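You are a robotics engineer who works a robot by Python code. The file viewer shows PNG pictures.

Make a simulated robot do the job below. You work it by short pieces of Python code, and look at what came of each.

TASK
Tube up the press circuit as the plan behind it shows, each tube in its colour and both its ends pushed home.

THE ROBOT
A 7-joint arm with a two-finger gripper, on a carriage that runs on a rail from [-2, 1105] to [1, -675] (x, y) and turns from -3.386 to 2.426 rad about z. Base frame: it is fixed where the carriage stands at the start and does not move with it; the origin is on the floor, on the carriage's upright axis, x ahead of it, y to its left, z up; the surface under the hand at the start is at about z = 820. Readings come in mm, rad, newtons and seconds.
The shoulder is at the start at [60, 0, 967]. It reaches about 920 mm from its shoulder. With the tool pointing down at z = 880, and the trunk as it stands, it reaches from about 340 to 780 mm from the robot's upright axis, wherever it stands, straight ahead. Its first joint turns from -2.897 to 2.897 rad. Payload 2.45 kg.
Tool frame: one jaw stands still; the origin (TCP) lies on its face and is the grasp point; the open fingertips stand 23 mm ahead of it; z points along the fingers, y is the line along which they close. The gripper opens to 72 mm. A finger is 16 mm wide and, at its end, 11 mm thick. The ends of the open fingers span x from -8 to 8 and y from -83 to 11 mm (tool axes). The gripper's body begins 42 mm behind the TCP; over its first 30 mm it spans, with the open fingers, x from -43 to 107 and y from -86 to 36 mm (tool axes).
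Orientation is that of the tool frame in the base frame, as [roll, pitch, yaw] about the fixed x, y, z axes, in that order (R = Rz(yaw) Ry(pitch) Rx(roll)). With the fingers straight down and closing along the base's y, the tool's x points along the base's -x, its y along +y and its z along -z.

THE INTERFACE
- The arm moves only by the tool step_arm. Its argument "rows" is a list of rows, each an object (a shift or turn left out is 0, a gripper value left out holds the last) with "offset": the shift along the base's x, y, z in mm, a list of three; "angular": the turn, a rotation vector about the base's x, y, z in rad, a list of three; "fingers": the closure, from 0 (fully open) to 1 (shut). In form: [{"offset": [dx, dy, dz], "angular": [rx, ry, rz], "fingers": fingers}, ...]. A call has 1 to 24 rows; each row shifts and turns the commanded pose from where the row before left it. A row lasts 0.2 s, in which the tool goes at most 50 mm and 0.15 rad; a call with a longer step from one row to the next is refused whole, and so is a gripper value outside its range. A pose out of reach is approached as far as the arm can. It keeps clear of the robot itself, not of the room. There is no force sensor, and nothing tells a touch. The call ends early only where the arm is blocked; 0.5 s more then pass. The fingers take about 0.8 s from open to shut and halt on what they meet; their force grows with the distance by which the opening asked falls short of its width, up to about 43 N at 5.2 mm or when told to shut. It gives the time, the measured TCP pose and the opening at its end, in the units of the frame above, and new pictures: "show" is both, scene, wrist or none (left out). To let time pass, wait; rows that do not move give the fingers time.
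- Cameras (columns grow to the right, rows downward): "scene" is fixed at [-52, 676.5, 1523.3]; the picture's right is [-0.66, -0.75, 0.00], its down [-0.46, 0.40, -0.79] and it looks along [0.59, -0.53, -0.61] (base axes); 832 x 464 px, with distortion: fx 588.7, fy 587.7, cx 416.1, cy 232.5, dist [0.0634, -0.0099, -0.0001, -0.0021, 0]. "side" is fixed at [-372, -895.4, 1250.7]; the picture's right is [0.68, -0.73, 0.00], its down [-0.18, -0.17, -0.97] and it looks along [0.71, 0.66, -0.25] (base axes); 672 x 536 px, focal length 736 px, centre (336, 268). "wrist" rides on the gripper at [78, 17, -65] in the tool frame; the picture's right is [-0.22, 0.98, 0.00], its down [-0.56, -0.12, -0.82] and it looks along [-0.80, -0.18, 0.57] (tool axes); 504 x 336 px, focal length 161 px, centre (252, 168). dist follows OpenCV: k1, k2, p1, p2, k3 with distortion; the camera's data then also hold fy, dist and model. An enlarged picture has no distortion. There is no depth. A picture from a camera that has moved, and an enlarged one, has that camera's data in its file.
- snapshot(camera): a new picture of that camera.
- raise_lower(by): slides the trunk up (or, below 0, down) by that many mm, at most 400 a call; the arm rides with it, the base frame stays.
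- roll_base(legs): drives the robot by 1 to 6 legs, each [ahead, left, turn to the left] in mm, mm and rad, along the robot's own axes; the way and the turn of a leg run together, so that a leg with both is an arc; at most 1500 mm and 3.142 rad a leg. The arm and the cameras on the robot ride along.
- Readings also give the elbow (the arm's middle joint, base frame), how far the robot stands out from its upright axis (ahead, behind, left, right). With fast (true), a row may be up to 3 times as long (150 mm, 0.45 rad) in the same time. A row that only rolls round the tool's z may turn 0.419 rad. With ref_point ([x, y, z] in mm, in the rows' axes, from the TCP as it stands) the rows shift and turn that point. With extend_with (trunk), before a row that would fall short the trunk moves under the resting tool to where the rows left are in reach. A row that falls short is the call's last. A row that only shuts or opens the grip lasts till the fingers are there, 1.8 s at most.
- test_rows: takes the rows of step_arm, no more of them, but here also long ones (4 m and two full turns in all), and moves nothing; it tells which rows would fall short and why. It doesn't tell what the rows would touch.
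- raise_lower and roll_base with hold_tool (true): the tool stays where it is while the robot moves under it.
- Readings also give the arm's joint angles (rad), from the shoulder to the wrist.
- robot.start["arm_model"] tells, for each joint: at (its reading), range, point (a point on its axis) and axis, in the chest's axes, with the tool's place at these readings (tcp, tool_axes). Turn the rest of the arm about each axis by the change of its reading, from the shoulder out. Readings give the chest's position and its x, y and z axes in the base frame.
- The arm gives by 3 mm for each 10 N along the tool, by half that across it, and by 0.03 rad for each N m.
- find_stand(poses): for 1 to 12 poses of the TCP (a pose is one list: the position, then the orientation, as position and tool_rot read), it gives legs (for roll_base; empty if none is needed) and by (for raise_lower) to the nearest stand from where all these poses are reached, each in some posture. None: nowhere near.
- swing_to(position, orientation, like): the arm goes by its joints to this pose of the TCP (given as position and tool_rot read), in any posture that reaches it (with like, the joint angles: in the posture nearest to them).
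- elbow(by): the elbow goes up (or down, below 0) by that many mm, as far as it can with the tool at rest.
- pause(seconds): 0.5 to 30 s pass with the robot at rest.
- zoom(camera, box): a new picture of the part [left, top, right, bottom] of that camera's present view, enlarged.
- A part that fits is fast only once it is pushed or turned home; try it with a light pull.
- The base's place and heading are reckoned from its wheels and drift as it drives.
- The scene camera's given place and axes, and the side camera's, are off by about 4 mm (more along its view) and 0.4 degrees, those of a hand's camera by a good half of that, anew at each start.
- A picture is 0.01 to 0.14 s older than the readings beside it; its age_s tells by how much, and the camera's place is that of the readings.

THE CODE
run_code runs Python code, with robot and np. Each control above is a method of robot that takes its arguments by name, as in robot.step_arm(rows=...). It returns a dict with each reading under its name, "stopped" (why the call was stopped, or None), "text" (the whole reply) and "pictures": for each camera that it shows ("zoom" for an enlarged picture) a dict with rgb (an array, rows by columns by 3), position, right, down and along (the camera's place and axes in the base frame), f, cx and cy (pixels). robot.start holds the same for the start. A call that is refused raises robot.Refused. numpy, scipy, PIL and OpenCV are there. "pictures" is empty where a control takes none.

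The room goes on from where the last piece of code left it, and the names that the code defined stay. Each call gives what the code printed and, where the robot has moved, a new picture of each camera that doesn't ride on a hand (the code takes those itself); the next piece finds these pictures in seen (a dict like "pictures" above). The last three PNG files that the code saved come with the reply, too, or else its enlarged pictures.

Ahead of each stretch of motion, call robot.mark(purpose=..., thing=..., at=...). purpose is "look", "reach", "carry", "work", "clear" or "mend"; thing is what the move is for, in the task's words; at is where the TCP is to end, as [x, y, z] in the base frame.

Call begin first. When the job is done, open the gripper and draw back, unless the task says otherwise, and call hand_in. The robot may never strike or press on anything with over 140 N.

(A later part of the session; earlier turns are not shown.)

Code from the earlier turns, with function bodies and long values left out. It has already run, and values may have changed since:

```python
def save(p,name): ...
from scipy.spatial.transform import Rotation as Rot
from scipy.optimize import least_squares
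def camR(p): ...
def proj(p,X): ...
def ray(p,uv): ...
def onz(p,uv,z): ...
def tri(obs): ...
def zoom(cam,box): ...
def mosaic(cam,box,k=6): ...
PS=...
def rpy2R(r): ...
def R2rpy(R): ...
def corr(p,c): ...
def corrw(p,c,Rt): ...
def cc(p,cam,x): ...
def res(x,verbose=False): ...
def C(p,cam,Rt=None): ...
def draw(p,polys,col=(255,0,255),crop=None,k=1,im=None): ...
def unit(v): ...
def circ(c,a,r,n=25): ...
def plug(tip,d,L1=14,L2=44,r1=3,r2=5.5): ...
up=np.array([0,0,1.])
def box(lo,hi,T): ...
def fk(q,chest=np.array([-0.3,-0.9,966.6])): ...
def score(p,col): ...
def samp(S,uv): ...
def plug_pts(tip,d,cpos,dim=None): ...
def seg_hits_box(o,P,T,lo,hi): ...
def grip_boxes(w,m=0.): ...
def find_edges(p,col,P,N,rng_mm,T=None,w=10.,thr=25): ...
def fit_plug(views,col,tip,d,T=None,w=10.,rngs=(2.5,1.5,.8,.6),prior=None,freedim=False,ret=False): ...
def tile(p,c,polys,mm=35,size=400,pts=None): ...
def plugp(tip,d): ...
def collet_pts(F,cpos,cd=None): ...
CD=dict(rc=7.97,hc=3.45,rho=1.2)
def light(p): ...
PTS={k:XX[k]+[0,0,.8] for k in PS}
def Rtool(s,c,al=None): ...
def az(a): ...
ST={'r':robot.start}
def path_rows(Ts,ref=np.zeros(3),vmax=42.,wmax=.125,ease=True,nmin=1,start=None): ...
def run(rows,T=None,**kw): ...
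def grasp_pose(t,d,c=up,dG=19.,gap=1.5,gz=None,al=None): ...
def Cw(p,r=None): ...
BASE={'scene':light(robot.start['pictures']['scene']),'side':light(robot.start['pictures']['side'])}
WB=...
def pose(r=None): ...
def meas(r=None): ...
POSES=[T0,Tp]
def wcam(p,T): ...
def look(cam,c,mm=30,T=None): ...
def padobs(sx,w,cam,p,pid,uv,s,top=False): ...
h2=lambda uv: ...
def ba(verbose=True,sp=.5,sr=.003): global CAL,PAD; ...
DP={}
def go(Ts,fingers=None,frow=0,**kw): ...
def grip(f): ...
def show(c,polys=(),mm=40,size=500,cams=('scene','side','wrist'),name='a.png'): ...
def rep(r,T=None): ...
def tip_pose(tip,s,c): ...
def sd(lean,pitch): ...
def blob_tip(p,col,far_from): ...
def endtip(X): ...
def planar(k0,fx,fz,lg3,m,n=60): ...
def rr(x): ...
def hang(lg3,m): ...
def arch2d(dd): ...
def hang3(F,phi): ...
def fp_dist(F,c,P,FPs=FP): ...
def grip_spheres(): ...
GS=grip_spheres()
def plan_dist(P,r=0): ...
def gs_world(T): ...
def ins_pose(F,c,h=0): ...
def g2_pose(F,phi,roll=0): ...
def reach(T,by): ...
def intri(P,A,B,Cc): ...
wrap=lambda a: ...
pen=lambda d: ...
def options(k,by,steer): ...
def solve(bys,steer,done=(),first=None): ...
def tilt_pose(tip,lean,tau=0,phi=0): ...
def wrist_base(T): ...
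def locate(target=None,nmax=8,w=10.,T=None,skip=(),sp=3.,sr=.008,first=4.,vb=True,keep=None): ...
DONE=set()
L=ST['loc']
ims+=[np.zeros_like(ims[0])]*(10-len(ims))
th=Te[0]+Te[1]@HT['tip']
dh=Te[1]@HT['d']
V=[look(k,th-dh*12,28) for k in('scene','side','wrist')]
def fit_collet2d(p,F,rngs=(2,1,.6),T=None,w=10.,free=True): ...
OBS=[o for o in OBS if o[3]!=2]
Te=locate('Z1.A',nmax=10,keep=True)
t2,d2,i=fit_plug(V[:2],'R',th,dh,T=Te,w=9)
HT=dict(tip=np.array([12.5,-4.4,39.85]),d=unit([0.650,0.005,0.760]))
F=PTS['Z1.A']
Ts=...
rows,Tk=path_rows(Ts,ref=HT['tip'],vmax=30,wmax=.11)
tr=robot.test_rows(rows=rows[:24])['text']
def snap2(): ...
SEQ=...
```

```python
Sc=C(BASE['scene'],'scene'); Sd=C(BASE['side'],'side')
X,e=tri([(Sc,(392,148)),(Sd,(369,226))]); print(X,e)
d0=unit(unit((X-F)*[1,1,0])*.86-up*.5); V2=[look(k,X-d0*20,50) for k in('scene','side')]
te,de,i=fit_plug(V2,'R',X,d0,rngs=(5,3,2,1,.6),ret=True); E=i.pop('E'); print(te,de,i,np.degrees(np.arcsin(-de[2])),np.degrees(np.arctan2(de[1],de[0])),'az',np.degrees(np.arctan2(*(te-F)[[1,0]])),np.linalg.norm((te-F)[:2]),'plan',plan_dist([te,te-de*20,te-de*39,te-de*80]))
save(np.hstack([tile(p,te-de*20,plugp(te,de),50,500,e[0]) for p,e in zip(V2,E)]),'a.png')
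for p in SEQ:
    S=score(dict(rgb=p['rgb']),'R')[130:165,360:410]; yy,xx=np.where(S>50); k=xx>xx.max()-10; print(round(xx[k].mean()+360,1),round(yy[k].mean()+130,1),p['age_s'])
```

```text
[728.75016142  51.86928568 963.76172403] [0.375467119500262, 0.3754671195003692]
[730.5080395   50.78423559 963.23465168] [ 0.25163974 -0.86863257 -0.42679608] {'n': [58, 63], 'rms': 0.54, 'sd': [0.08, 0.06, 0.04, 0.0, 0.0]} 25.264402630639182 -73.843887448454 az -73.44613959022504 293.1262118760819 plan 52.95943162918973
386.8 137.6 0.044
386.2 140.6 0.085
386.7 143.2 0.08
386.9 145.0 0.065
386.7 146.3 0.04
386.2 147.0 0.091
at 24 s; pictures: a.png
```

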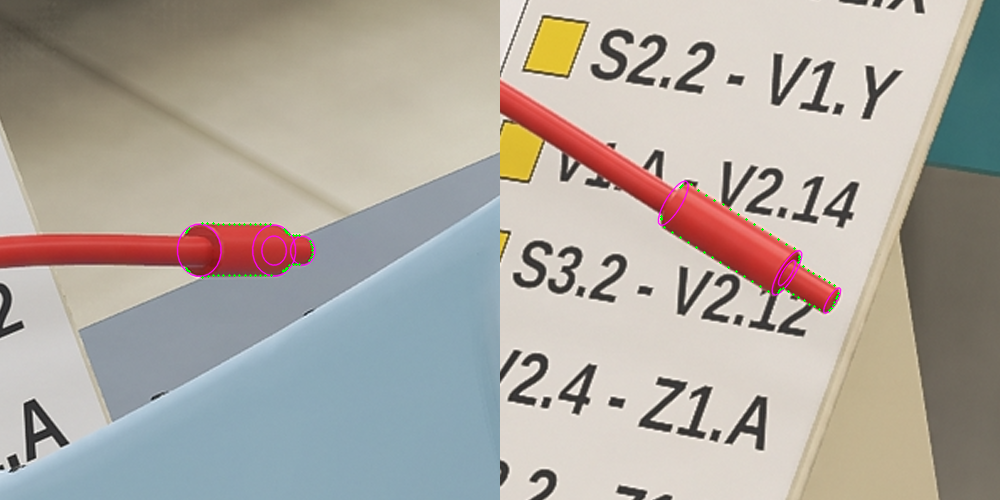

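```python
def measure(target,col,cams=('scene','side','wrist'),update=True,keep=None,name='a.png',loc=True,mm=22,first=4.,rngs=(2.5,1.5,.8,.6),nmax=8):
    F=PTS[target]; Te=locate(target,w=9,keep=keep,first=first,nmax=nmax) if loc else ST.get('est',pose())
    th=Te[0]+Te[1]@HT['tip']; dh=Te[1]@HT['d']; V=[look(k,th-dh*10,26) for k in cams]; V=[p for p in V if p is not None]
    pr=lambda a,b:np.r_[(a-th)/1.0,(b-dh)/.03]
    t2,d2,i=fit_plug(V,col,th,dh,T=Te,w=9,ret=True,prior=pr,rngs=rngs); E=i.pop('E')
    ht=dict(tip=Te[1].T@(t2-Te[0]),d=Te[1].T@d2)
    print('tip - %s:'%target,(t2-F).round(2),'dir',d2.round(3),i,'\n  in hand',ht['tip'].round(2),ht['d'].round(3),'change',(Te[1]@(ht['tip']-HT['tip'])).round(2))
    if update: HT.update(ht)
    save(np.hstack([tile(p,(t2-d2*8+F)/2,[circ(t2,d2,2.9),circ(F,up,3.4)],mm,440,e[0]) for p,e in zip(V,E)]),name)
    ST['tip']=(t2,d2); ST['V']=V; return t2,d2
def shift(v,rot=None,about=None,**kw):
    p,R=pose()
    if rot is not None:
        Q=Rot.from_rotvec(rot).as_matrix(); a=p+R@HT['tip'] if about is None else about; p=a+Q@(p-a); R=Q@R
    return (p+np.array(v,float),R)
t2,d2=measure('Z1.A','R',keep=True)
```

```text
locate: shift [-1.35  0.78  0.37] turn [ 0.0021 -0.0029  0.0052] sd [0.33 0.07 0.13] | Z1.A:0.3 V1.Y:0.4 V1.A:0.3 V1.X:0.3 | out []
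tip - Z1.A: [-1.35  0.91  5.35] dir [-0.003  0.001 -1.   ] {'n': [23, 33, 33], 'rms': 0.22, 'sd': [0.09, 0.04, 0.03, 0.0, 0.01]} 
  in hand [12.64 -4.4  39.82] [0.654 0.005 0.756] change [-0.11 -0.04 -0.07]
at 24 s; pictures: a.png
```

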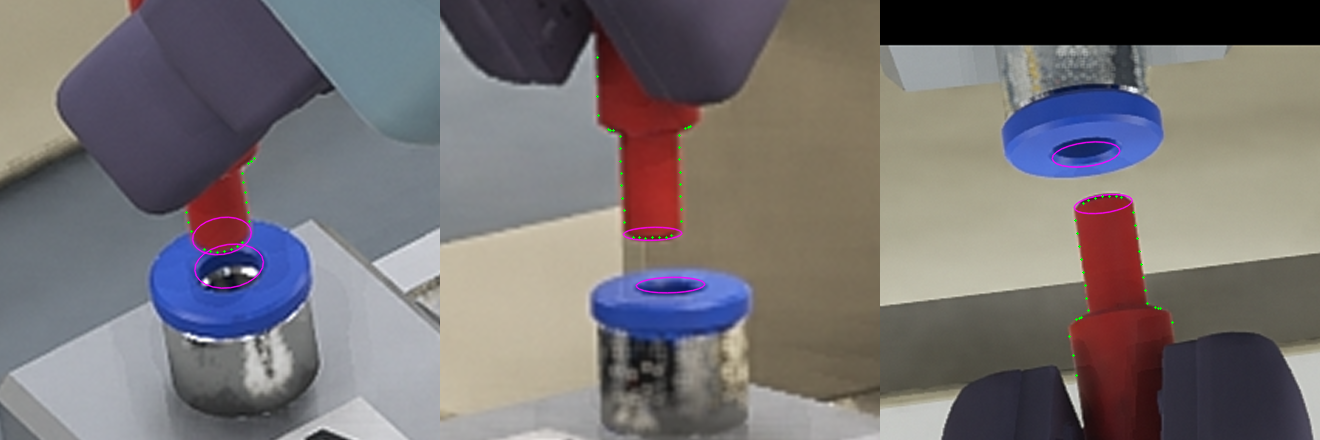

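```python
def step(v,n=1,rot=None,fingers=None):
    T=shift(v,rot); p,R=pose(); off=(T[0]-p)/n; ang=np.zeros(3) if rot is None else np.array(rot)/n
    rows=[dict(offset=off.round(3).tolist(),angular=ang.round(5).tolist()) for i in range(n)]
    if fingers is not None: rows[0]['fingers']=fingers
    est=ST.get('est'); r=run(rows,T); ST['cmd']=T
    if est is not None: ST['est']=(est[0]+T[0]-p,T[1]@R.T@est[1])
    return r
robot.mark(purpose='work',thing='push the red tube end home in Z1.A',at=(pose()[0]-[0,0,16]).round(0).tolist())
step(F+[0,0,1.5]-t2,2)
t2,d2=measure('Z1.A','R')
```

```text
t 24.4 pos [629.6 330.9 914.9] w 8.7 q [-0.98, 0.78, -0.62, 1.66, 0.92, 0.22, -0.57] err [-1.7 -0.2 -0.1] [ 0.003 -0.001  0.005] 
locate: shift [-0.64  0.01 -0.02] turn [ 0.0019 -0.0032  0.0055] sd [0.3  0.07 0.12] | Z1.A:0.3 V1.Y:0.5 V1.A:0.3 V1.X:0.3 | out []
tip - Z1.A: [ 0.68 -0.77  1.07] dir [-0.005 -0.001 -1.   ] {'n': [24, 33, 32], 'rms': 0.24, 'sd': [0.1, 0.05, 0.03, 0.0, 0.01]} 
  in hand [12.69 -4.4  39.83] [0.657 0.004 0.754] change [-0.04 -0.   -0.04]
at 25 s; pictures: scene, side, a.png
```

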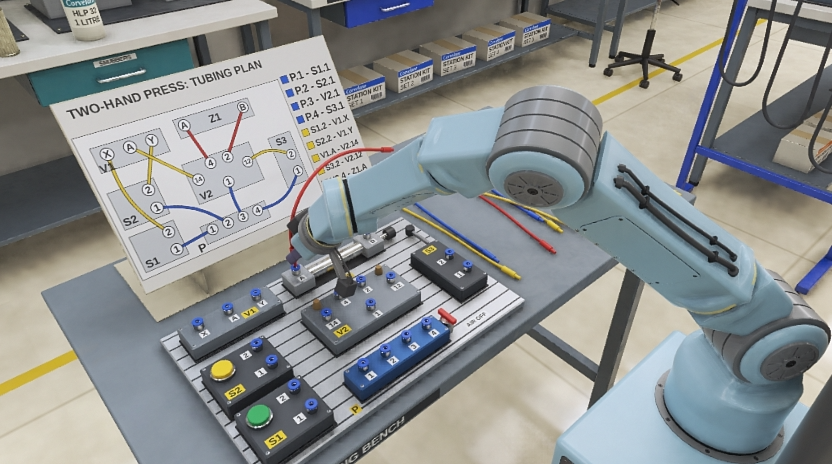

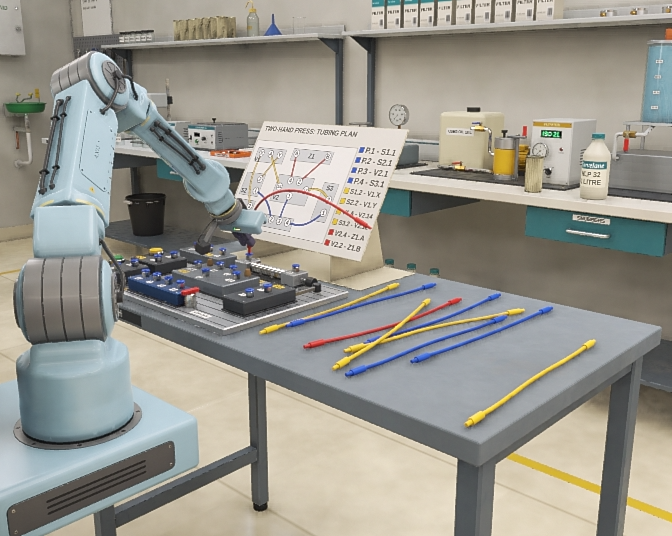

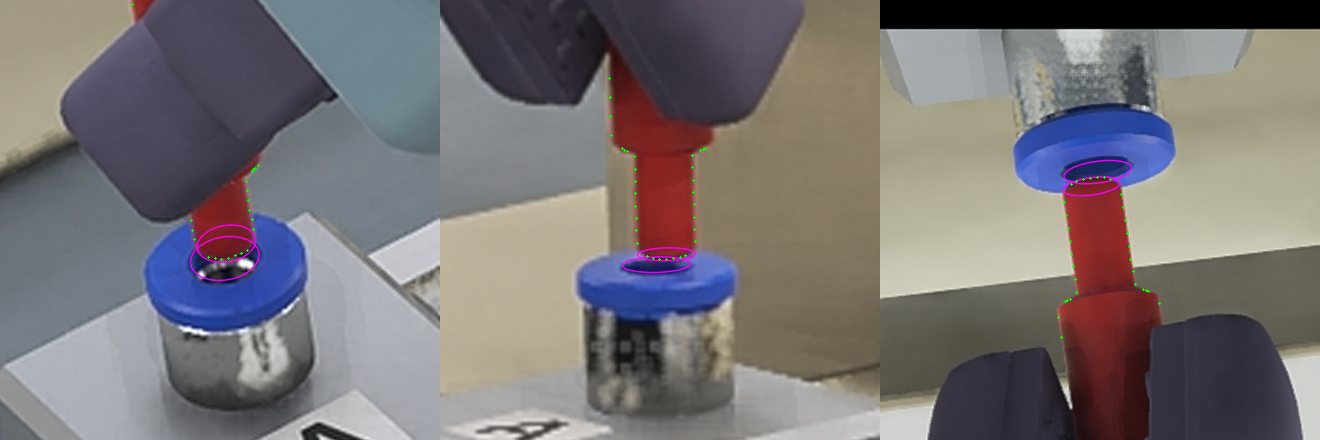

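```python
step(F+[0,0,.4]-t2,1)
t2,d2=measure('Z1.A','R')
```

```text
t 25.3 pos [630.2 331.9 915.9] w 8.7 q [-0.98, 0.78, -0.62, 1.66, 0.92, 0.22, -0.57] err [-0.4  0.   1.6] [ 0.003 -0.001  0.005] 
locate: shift [-0.6   0.11  0.64] turn [ 0.0022 -0.0022  0.006 ] sd [0.3  0.07 0.12] | Z1.A:0.2 V1.Y:0.3 V1.A:0.1 V1.X:0.2 | out []
tip - Z1.A: [-0.1   0.12  1.04] dir [-0.008  0.001 -1.   ] {'n': [23, 33, 32], 'rms': 0.25, 'sd': [0.09, 0.04, 0.03, 0.0, 0.01]} 
  in hand [12.77 -4.36 39.77] [0.658 0.007 0.753] change [-0.1   0.01 -0.  ]
at 25 s; pictures: scene, side, a.png
```

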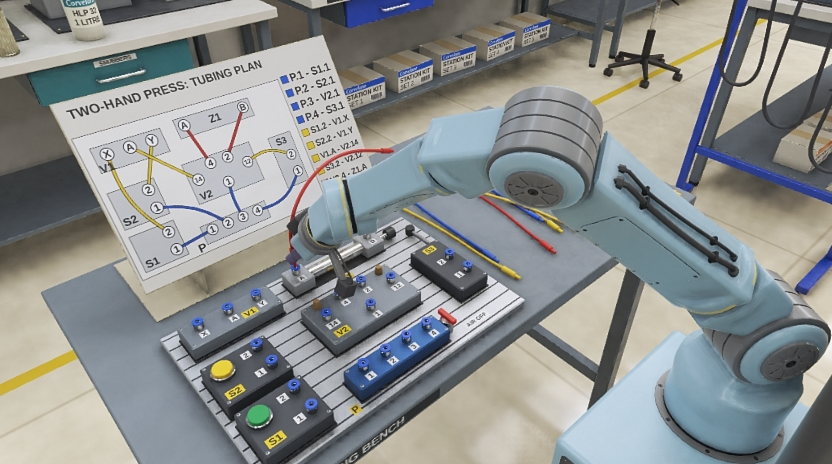

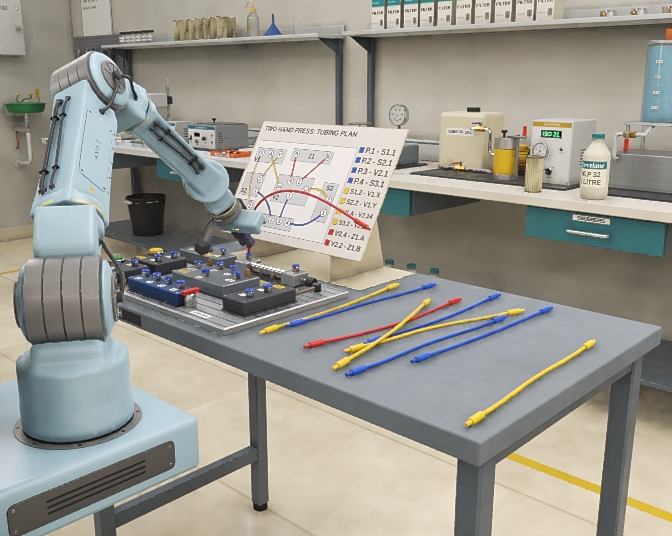

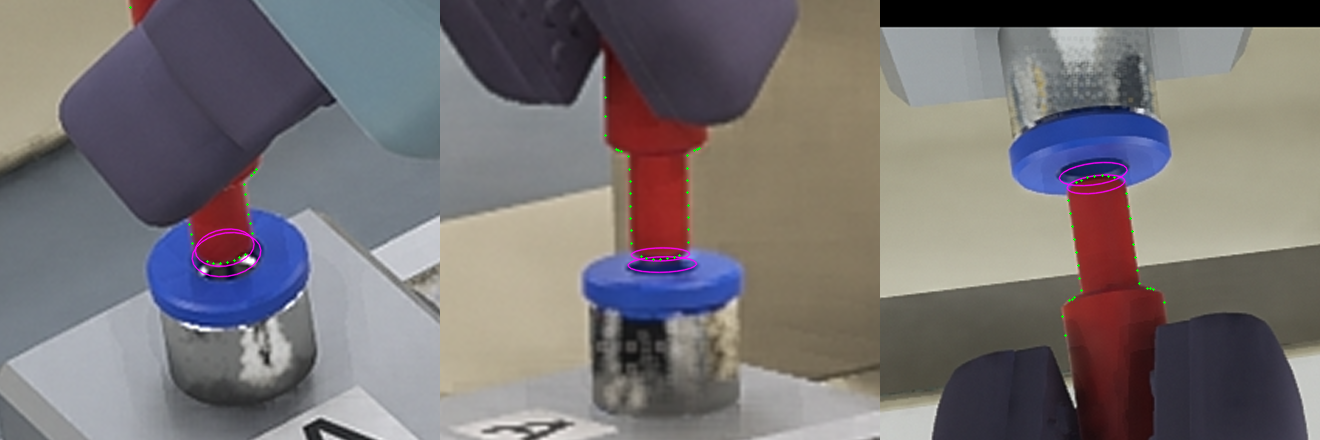

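```python
step([0,0,-11.5],3)
t2,d2=measure('Z1.A','R',update=False)
```

```text
t 26.2 pos [628.9 331.1 909.1] w 8.7 q [-0.96, 0.78, -0.58, 1.67, 0.94, 0.18, -0.58] err [-1.7 -0.8  6.3] [ 0.003 -0.012  0.004] 
locate: shift [0. 0. 0.] turn [0. 0. 0.] sd [3. 3. 3.] |  | out ['Z1.A', 'V1.Y', 'V1.A', 'V1.X']
tip - Z1.A: [ -0.32  -0.19 -10.92] dir [-0.016  0.    -1.   ] {'n': [1, 3, 19], 'rms': 0.19, 'sd': [0.18, 0.06, 0.05, 0.01, 0.02]} 
  in hand [13.18 -4.2  39.14] [0.661 0.009 0.75 ] change [-0.74 -0.02  0.21]
at 27 s; pictures: scene, side, a.png
```

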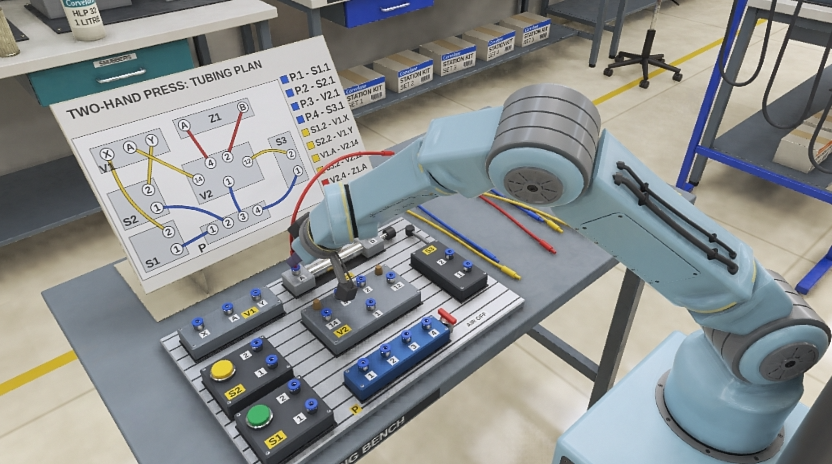

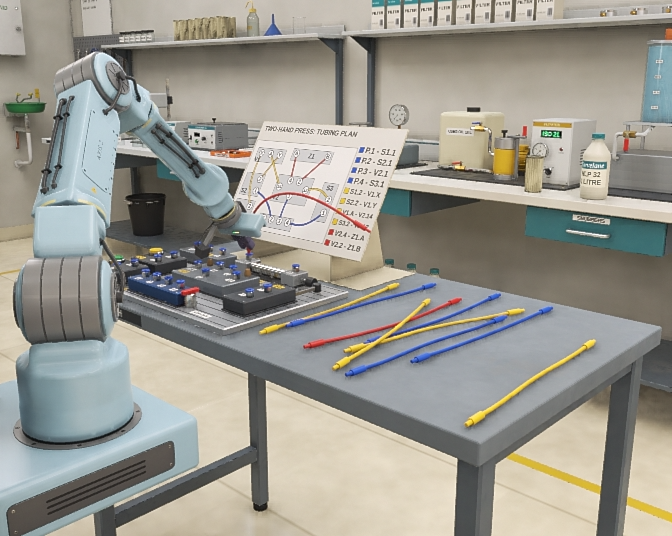

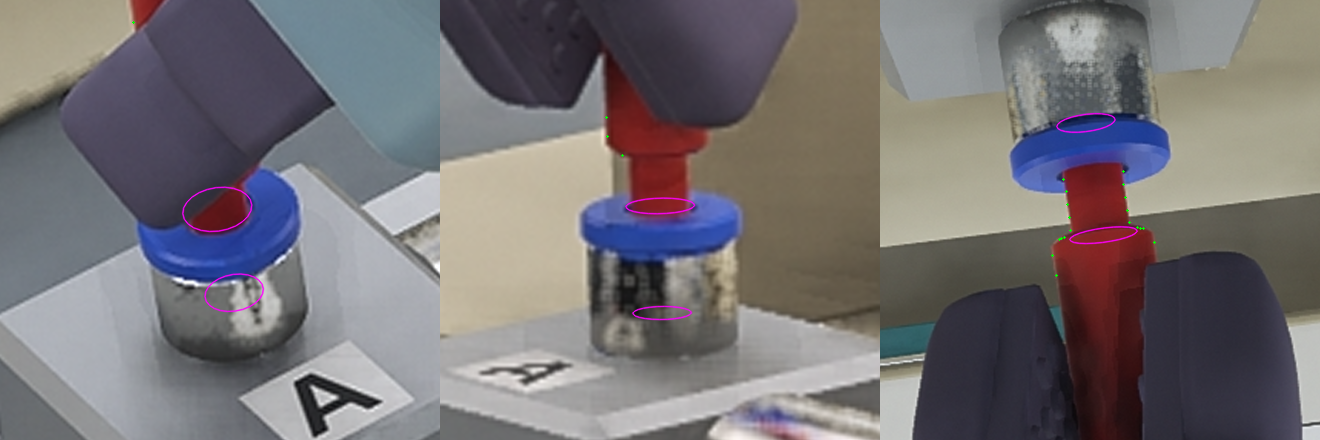

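```python
def measure_in(target,col,name='a.png',cams=('scene','side','wrist'),mm=20,vb=True):
    """plug that stands in its fitting and is still held"""
    F=PTS[target]; p0,R0=pose(); pm,Rm=meas(); T=(np.r_[p0[:2]+ST['off'][:2],pm[2]],ST['offR']@R0)
    DONE.add(target); Te=locate(target,w=9,T=T,sr=.015,vb=vb,nmax=6)
    th=Te[0]+Te[1]@HT['tip']; dh=Te[1]@HT['d']; V=[look(k,F+[0,0,8],26) for k in cams]; V=[p for p in V if p is not None]
    t2,d2,i=fit_plug(V,col,th,dh,T=Te,w=9,ret=True,prior=lambda a,b:np.r_[(a-th)/1.5,(b-dh)/.04]); E=i.pop('E')
    print('depth %.2f'%(F[2]-t2[2]),'tip',(t2-F).round(2),'dir',d2.round(3),i['n'],i['rms'],'slip',(t2-th).round(2),'lag',(Te[0]-p0-ST['off']).round(2))
    save(np.hstack([tile(p,F+[0,0,4],[circ(t2-d2*11.05,d2,5.1)],mm,440,e[0]) for p,e in zip(V,E)]),name); return t2,d2
_fe=find_edges
def find_edges(p,col,P,N,rng_mm,T=None,w=10.,thr=25):
    e,n,ok,pm=_fe(p,col,P,N,rng_mm,T,w,thr)
    if thr==25:   # a plug: drop outline points that lie in or behind a fitting
        for k in PS:
            F=PTS[k]
            if np.linalg.norm(F-P.mean(0))<30:
                r_=P-p['position']; s_=(F[2]+.3-p['position'][2])/r_[:,2]; Q=p['position']+r_*s_[:,None]
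                hid=(P[:,2]<F[2]+.3)&(np.linalg.norm(P[:,:2]-F[:2],axis=1)<9)
                ok=ok&~hid; e[hid]=np.nan
    return e,n,ok,pm
ST['off']=np.array([-.6,.11,.3]); ST['offR']=Rot.from_rotvec([.0022,-.0022,.006]).as_matrix()
t2,d2=measure_in('Z1.A','R')
```

```text
locate: shift [ 0.06 -0.19 -0.38] turn [ 0.0024  0.0003 -0.0012] sd [1.61 0.22 0.48] | Z1.A:0.0 V1.A:0.0 | out ['V1.Y', 'V1.X']
depth 5.04 tip [-0.05  0.01 -5.04] dir [-0.     0.003 -1.   ] [6, 18, 19] 0.22 slip [ 0.   -0.    0.16] lag [ 0.06 -0.19  5.61]
at 27 s; pictures: a.png
```

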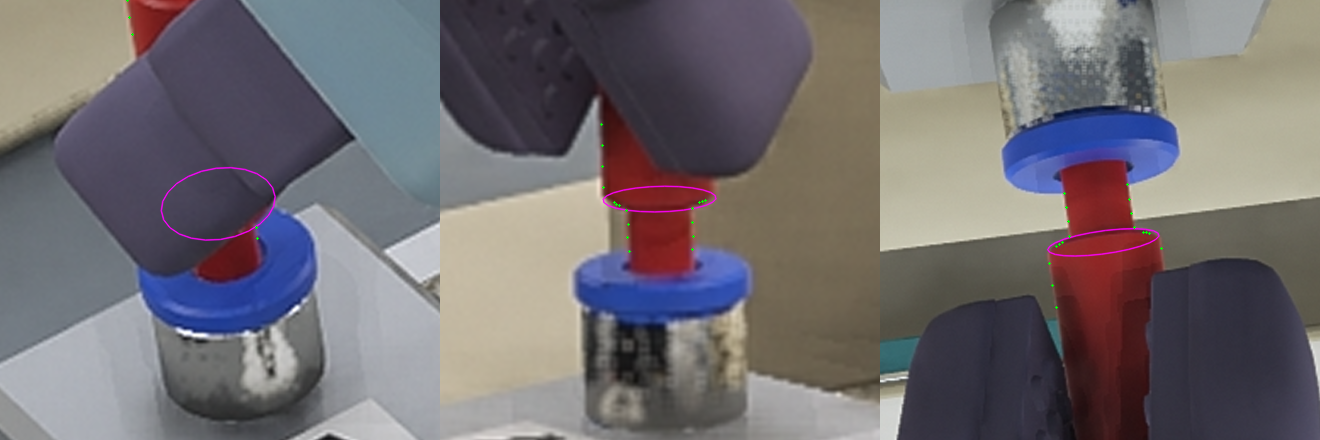

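```python
step([0,0,-3],2)
t2,d2=measure_in('Z1.A','R')
```

```text
t 27.4 pos [629.  331.7 907.5] w 8.7 q [-0.95, 0.78, -0.56, 1.67, 0.95, 0.16, -0.58] err [-1.6 -0.2  7.7] [ 0.004 -0.014  0.005] 
locate: shift [ 0.05 -0.15  0.17] turn [-0.0001 -0.0001 -0.0001] sd [2.91 0.57 0.79] | Z1.A:0.0 | out ['V1.Y', 'V1.A', 'V1.X']
depth 6.01 tip [-0.04 -0.01 -6.01] dir [ 0.004  0.004 -1.   ] [5, 16, 17] 0.2 slip [-0.    0.02  0.22] lag [ 0.05 -0.15  7.56]
at 28 s; pictures: scene, side, a.png
```

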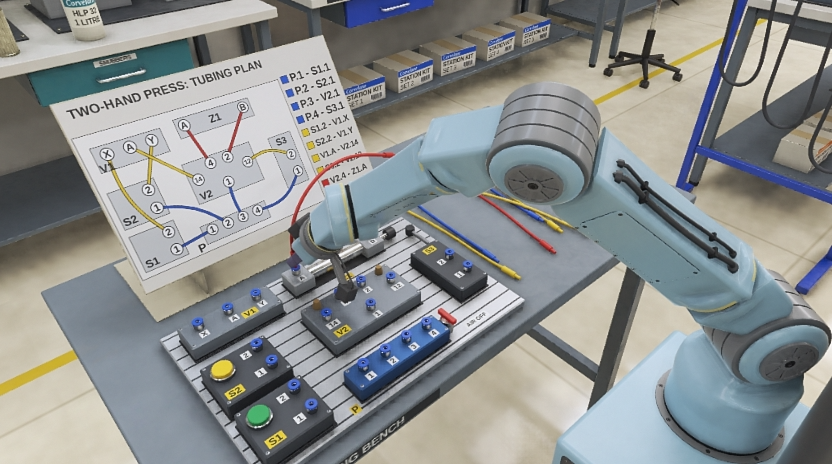

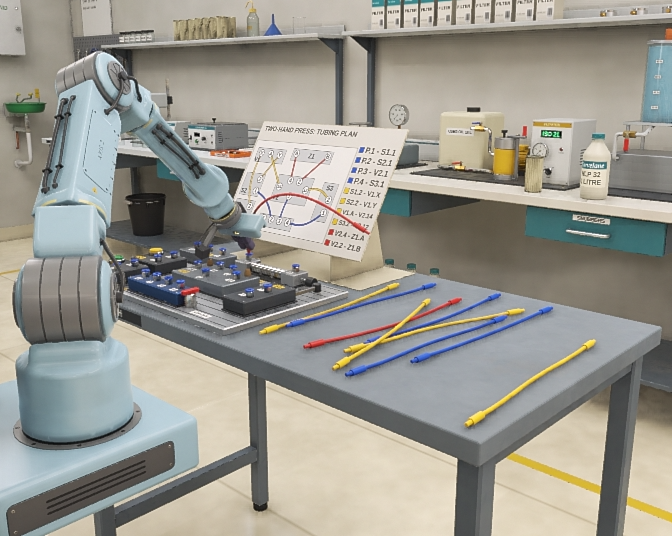

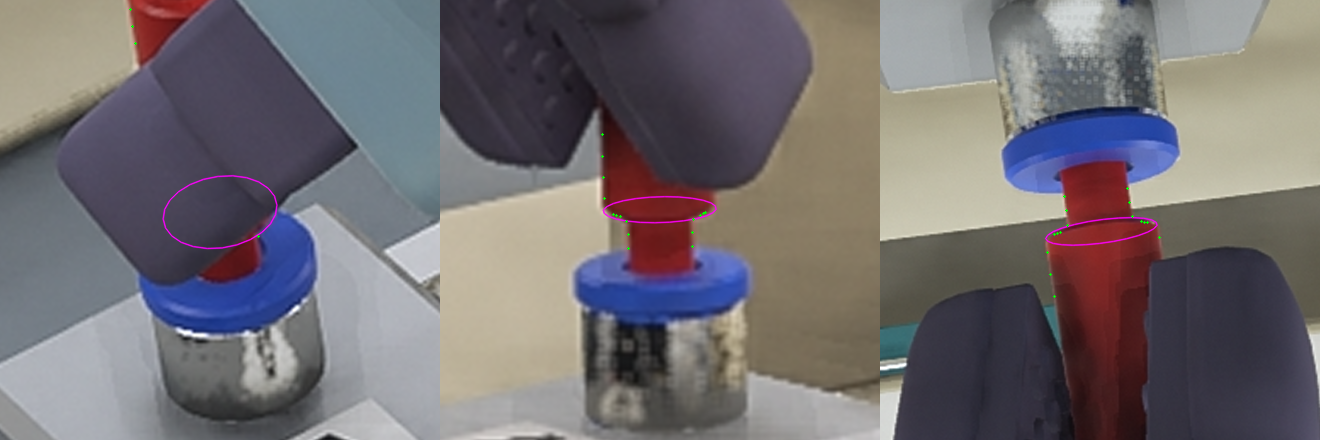

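```python
step([0,0,-3],2)
t2,d2=measure_in('Z1.A','R')
```

```text
t 28.4 pos [628.  330.5 906.7] w 8.7 q [-0.95, 0.78, -0.56, 1.67, 0.95, 0.16, -0.58] err [-2.6 -1.4  9.9] [ 0.006 -0.015  0.007] 
locate: shift [ 0.02 -0.15  0.02] turn [-0.0001 -0.     -0.0001] sd [2.92 0.56 0.77] | Z1.A:0.0 | out ['V1.Y', 'V1.A', 'V1.X']
depth 6.98 tip [-0.04  0.02 -6.98] dir [ 0.002  0.006 -1.   ] [5, 16, 19] 0.18 slip [0.04 0.04 0.21] lag [ 0.02 -0.15  9.61]
at 28 s; pictures: scene, side, a.png
```

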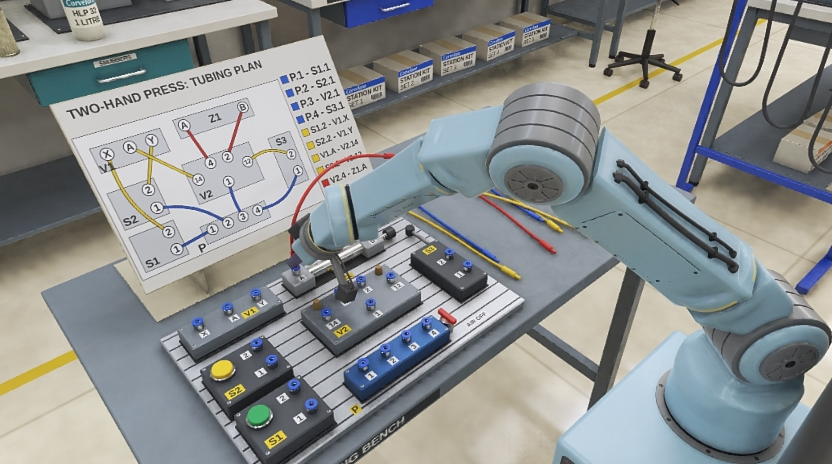

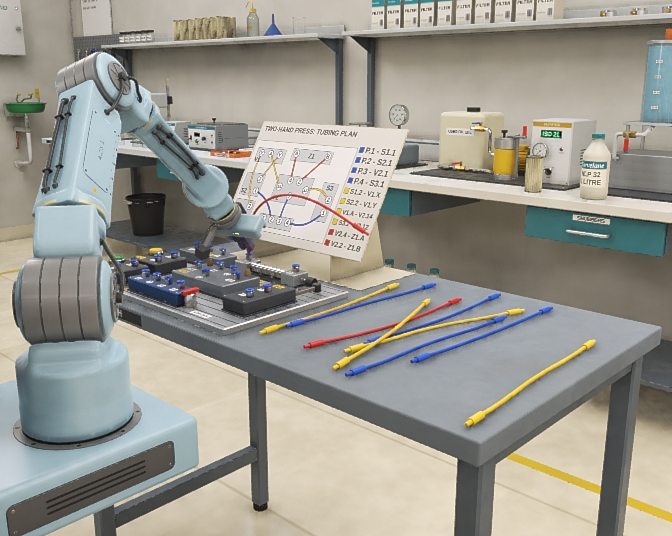

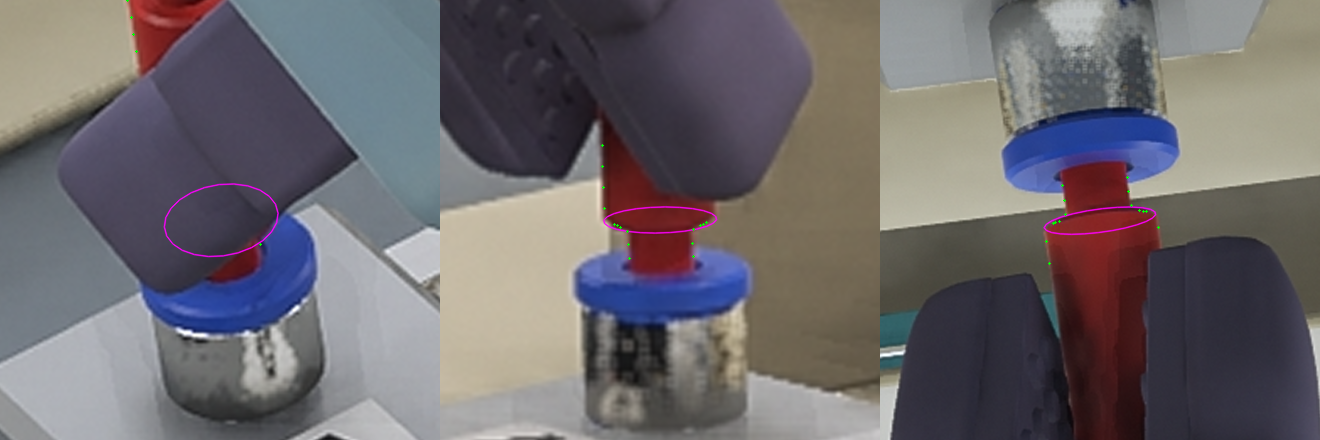

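```python
step([0,0,-3],2)
t2,d2=measure_in('Z1.A','R')
```

```text
t 29.0 pos [629.3 331.4 902.7] w 8.7 q [-0.93, 0.78, -0.53, 1.68, 0.96, 0.13, -0.59] err [-1.3 -0.5  8.9] [ 0.007 -0.017  0.006] 
locate: shift [0. 0. 0.] turn [0. 0. 0.] sd [3. 3. 3.] |  | out ['Z1.A', 'V1.Y', 'V1.A', 'V1.X']
depth 11.14 tip [  0.86   0.2  -11.14] dir [ 0.046  0.003 -0.999] [4, 4, 7] 0.19 slip [0.96 0.07 0.07] lag [-0.    0.    8.59]
at 31 s; pictures: scene, side, a.png
```

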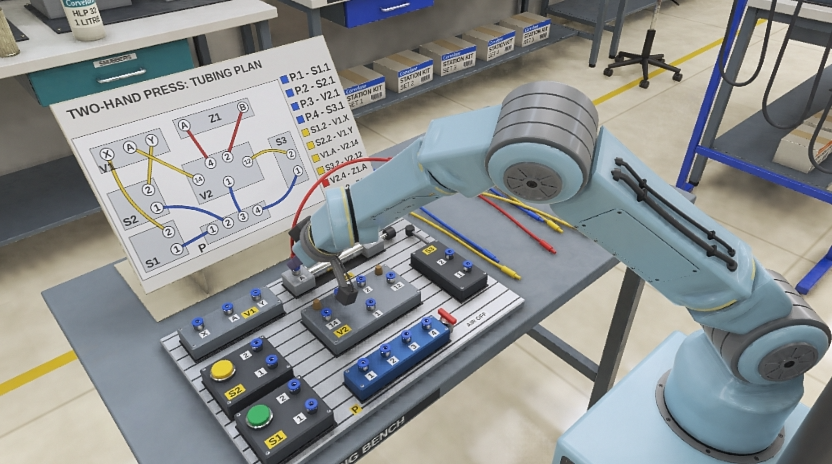

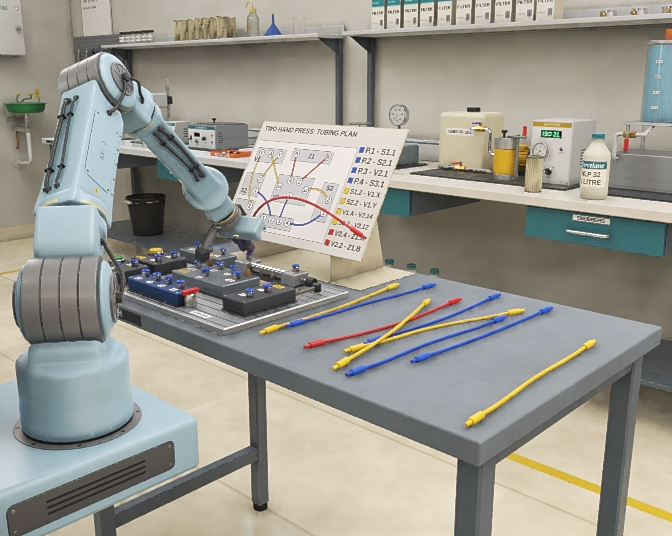

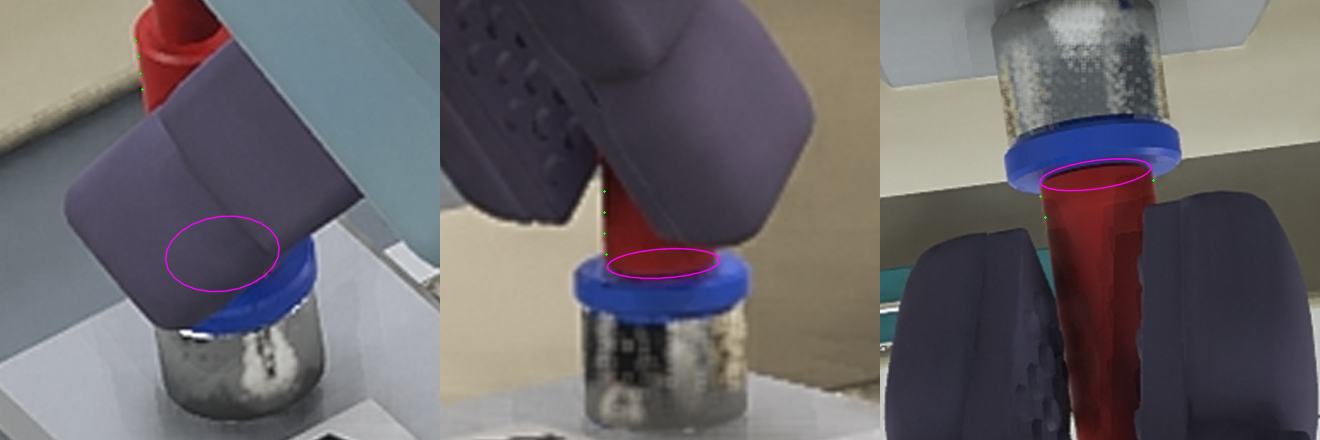

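```python
robot.mark(purpose='work',thing='light pull on the red tube in Z1.A',at=(pose()[0]+[0,0,11.5]).round(0).tolist())
step([0,0,11.5],2)
V=show(F+[0,0,4],[circ(F,up,5.1)],20,440)
```

```text
t 31.6 pos [628.7 331.8 902.6] w 8.7 q [-0.96, 0.79, -0.58, 1.67, 0.94, 0.19, -0.57] err [-1.9 -0.1 -2.7] [-0.001  0.003  0.003]
at 32 s; pictures: scene, side, a.png
```

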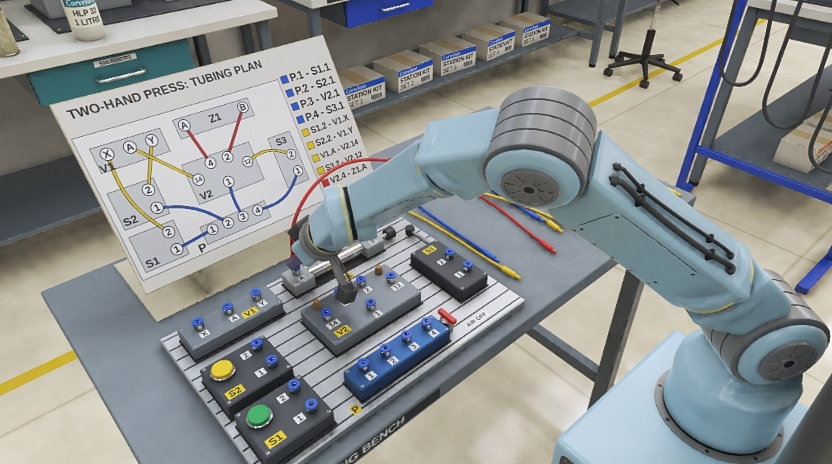

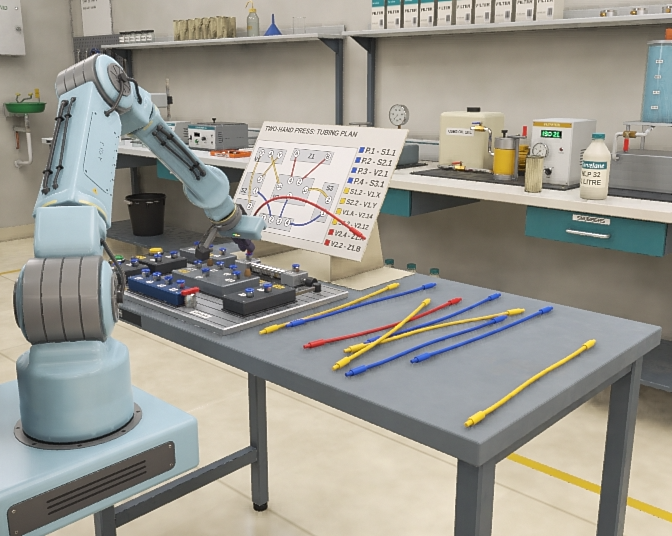

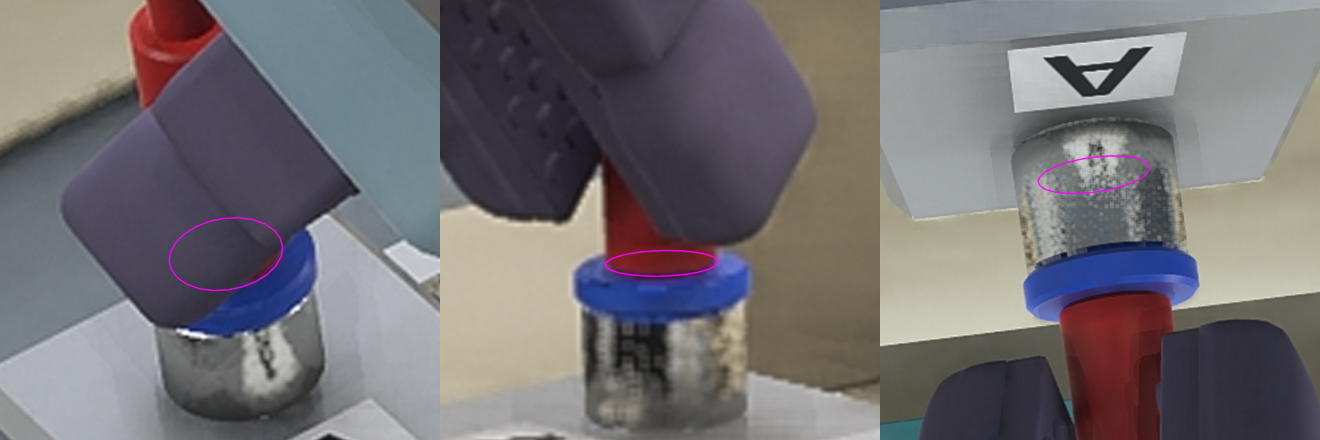

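```python
def free_end(col,X,d0,cams=('scene','side'),rngs=(8,5,3,2,1,.6),name='a.png',F=None,w=26):
    V=[look(k,np.array(X)-unit(d0)*20,45) for k in cams]; V=[p for p in V if p is not None]
    te,de,i=fit_plug(V,col,X,d0,rngs=rngs,ret=True,T=ST.get('est',pose()),w=w); E=i.pop('E')
    s='' if F is None else 'az %.1f r %.0f'%(np.degrees(np.arctan2(*(te-F)[[1,0]])),np.linalg.norm((te-F)[:2]))
    print('free end',te.round(1),de.round(3),'pitch %.0f heading %.0f'%(np.degrees(np.arcsin(-de[2])),np.degrees(np.arctan2(de[1],de[0]))),s,i)
    if name: save(np.hstack([tile(p,te-de*20,plugp(te,de),40,440,e[0]) for p,e in zip(V,E)]),name)
    return te,de
X,e=tri([(Sc,(393,160)),(Sd,(365,238))]); print(X,e)
te,de=free_end('R',X,de,F=F)
def hang_fit(F,te):
    ph=np.degrees(np.arctan2(*(te-F)[[1,0]])); H=hang3(F,ph); return H+np.outer(np.linspace(0,1,len(H))**1.5,te-H[-1])
def g2(te,de,roll,gap=2.,back=0.,gz=22.,dG=21.5):
    c=unit(up-(up@de)*de); c=Rot.from_rotvec(de*np.radians(roll)).apply(c); p,R=grasp_pose(te,de,c,dG=dG,gap=gap,gz=gz)
    return (p+back*unit(c-R[:,2]),R)
def lean_of(T,de):
    c=unit(T[1][:,0]-(T[1][:,0]@de)*de); R=Rot.align_vectors([-up],[de])[0]; c=R.apply(c); return np.degrees(np.arctan2(c[1],c[0]))%360
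for ro in(-40,-20,0,20,30,40):
    T=g2(te,de,ro); print(ro,round(lean_of(T,de)),round(plan_dist(gs_world(T),GS[:,3])),T[1][:,2].round(2),reach(T,0))
```

```text
[721.94624332  55.59433206 940.53566618] [1.3932578655235295, 1.3932578655234078]
free end [709.7  44.8 941.3] [ 0.163 -0.885 -0.436] pitch 26 heading -80 az -77.7 r 294 {'n': [7, 63], 'rms': 0.48, 'sd': [0.2, 0.18, 0.07, 0.01, 0.01]}
-40 320 -11 [-0.32 -0.54 -0.78] False
-20 300 5 [-0.14 -0.46 -0.88] True
0 280 26 [ 0.07 -0.4  -0.91] True
20 260 42 [ 0.29 -0.38 -0.88] True
30 250 45 [ 0.4  -0.38 -0.84] True
40 240 48 [ 0.49 -0.39 -0.78] True
at 32 s; pictures: a.png
```

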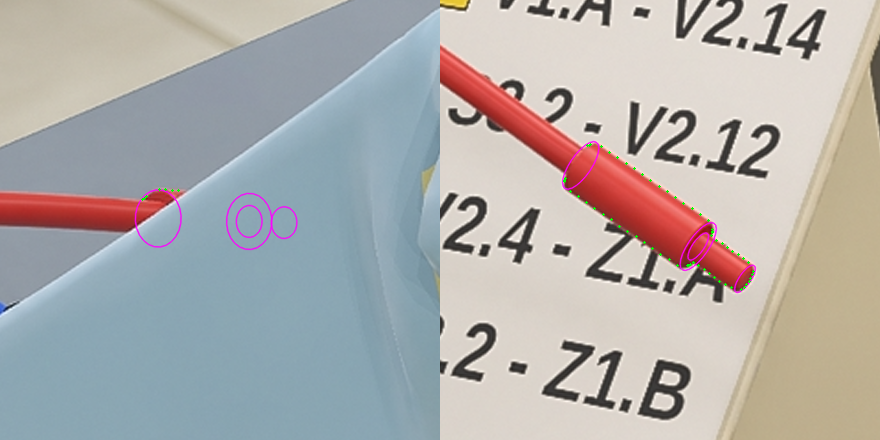

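```python
def body_dist(T,P,w=28.,fingers=True):
    Q=(np.atleast_2d(P)-T[0])@T[1]; out={}
    B={'body':((-20,-84,-76),(20,31,-42)),'motor':((-43,-19,-83),(-20,19,-47))}
    if fingers: B.update({'fix':((-8,0,-42),(8,13,23)),'mov':((-8,-w-13,-42),(8,-w,23))})
    for k,(lo,hi) in B.items():
        d=np.maximum(np.array(lo)-Q,Q-np.array(hi)); out[k]=np.where((d<0).all(1),d.max(1),np.linalg.norm(np.maximum(d,0),axis=1)).min()
    def cap(a,b,r):
        a=np.array(a,float); b=np.array(b,float); s=np.clip((Q-a)@(b-a)/((b-a)@(b-a)+1e-9),0,1); return (np.linalg.norm(Q-a-np.outer(s,b-a),axis=1)-r).min()
    out['flange']=cap((0,0,-100),(0,0,-150),36); out['wrist']=cap((0,0,-178),(0,0,-182),55); out['cam']=cap((86,19,-72),(86,19,-72),21); out['arm']=min(cap((34,7,-88),(80,18,-75),7),cap((34,7,-101),(85,18,-100),4))
    k=min(out,key=out.get); return out[k]-3,k
ARCHD={}
def dense(P,ds=4.):
    s=np.r_[0,np.cumsum(np.linalg.norm(np.diff(P,axis=0),axis=1))]; u=np.linspace(0,s[-1],int(s[-1]/ds)+2); return np.stack([np.interp(u,s,P[:,i]) for i in range(3)],1)
def check(Ts,extra={},w=28.,ref=np.zeros(3),test=True,start=None,**kw):
    rows,Tk=path_rows(Ts,ref=ref,start=start,**kw); _,Tf=path_rows(Ts,ref=ref,start=start,vmax=12,wmax=.04)
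    ob=dict(ARCHD); ob.update(extra); s=[]
    for k,P in ob.items():
        d=[body_dist(T,dense(P),w) for T in Tf]; j=int(np.argmin([x[0] for x in d]))
        if d[j][0]<25: s.append('%s %.0f(%s@%d%%)'%(k,d[j][0],d[j][1],100*j/(len(d)-1)))
    low=min((gs_world(T)[:,2]-GS[:,3])[:-4].min() for T in Tf)
    print(len(rows),'rows; plan %.0f; lowest %.0f;'%(min(plan_dist(gs_world(T),GS[:,3]) for T in Tf),low),', '.join(s))
    if test:
        if len(rows)>24: rows,_=path_rows(Ts,ref=ref,start=start,vmax=kw.get('vmax',42)*len(rows)/21,wmax=kw.get('wmax',.125)*len(rows)/21)
        tr=robot.test_rows(rows=rows[:24])['text']; print(tr); return 'every row' in tr
GT=np.array([0,-4.6,22.])
def Gpose(G,lean,pitch=90,al=None):
    R=Rtool(*sd(lean,pitch),al); return (np.array(G,float)-R@GT,R)
def retreat(d=40,side=3.):
    p,R=pose(); return (p-R[:,2]*d+R[:,1]*side,R)
H=hang_fit(F,te); Tpre=g2(te,de,10,back=30,gap=5)
Ts=[retreat(14,3),retreat(45,6),Gpose([605,225,1005],225,68),(Tpre[0]+[-18,22,45],Tpre[1]),Tpre]
check(Ts,{'hang':H},ref=GT)
```

```text
17 rows; plan 58; lowest 882; hang 2(fix@0%)
every row is in reach
at 32 s; pictures: scene, side
```

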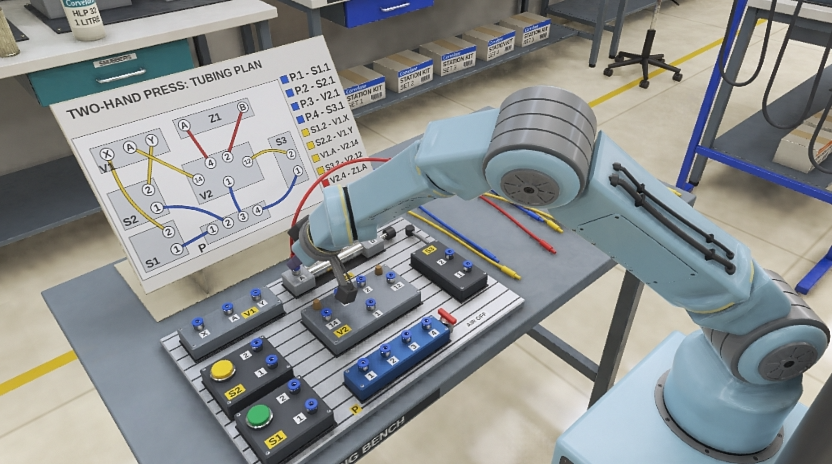

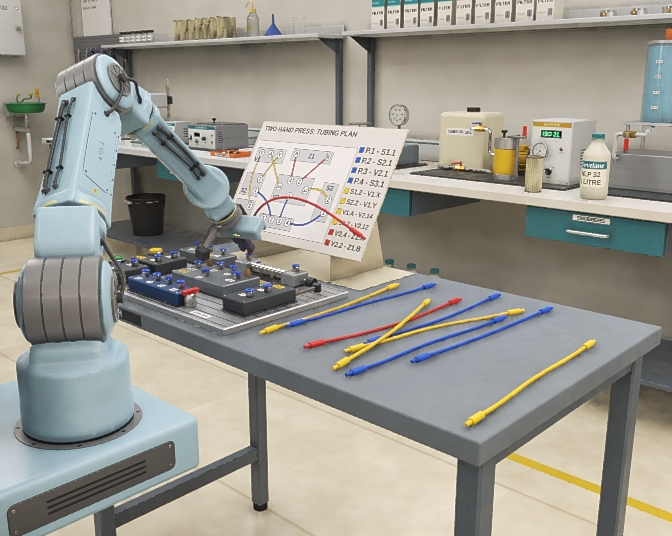

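```python
check(Ts,{'hang':H[4:-6]},ref=GT,test=False)
d_=min(body_dist(T,dense(H[4:-6]))[0] for T in path_rows(Ts,ref=GT,vmax=12,wmax=.04)[1]); print(d_)
OPEN=1-28/72
def release_go(Ts,**kw):
    rows,_=path_rows(Ts,**kw); r=run([dict(fingers=OPEN)]+rows,Ts[-1]); ST.pop('est',None); ST['cmd']=Ts[-1] if not r['stopped'] else meas(r); return r
if d_>3:
    robot.mark(purpose='reach',thing='free end of the red tube',at=g2(te,de,10)[0].round(0).tolist())
    release_go(Ts,ref=GT)
    te,de=free_end('R',te,de,F=F)
```

```text
17 rows; plan 58; lowest 882; hang 13(motor@0%)
13.253313661731692
t 35.8 pos [687.7  69.2 998. ] w 27.9 q [-0.56, 0.79, -0.62, 1.24, -0.34, 1.26, -1.87] err [ 0.1 -0.9 -0.6] [ 0.003 -0.    -0.002] 
free end [712.  42. 938.] [ 0.186 -0.874 -0.448] pitch 27 heading -78 az -77.4 r 297 {'n': [59, 63], 'rms': 0.57, 'sd': [0.08, 0.06, 0.05, 0.0, 0.0]}
at 36 s; pictures: scene, side, a.png
```

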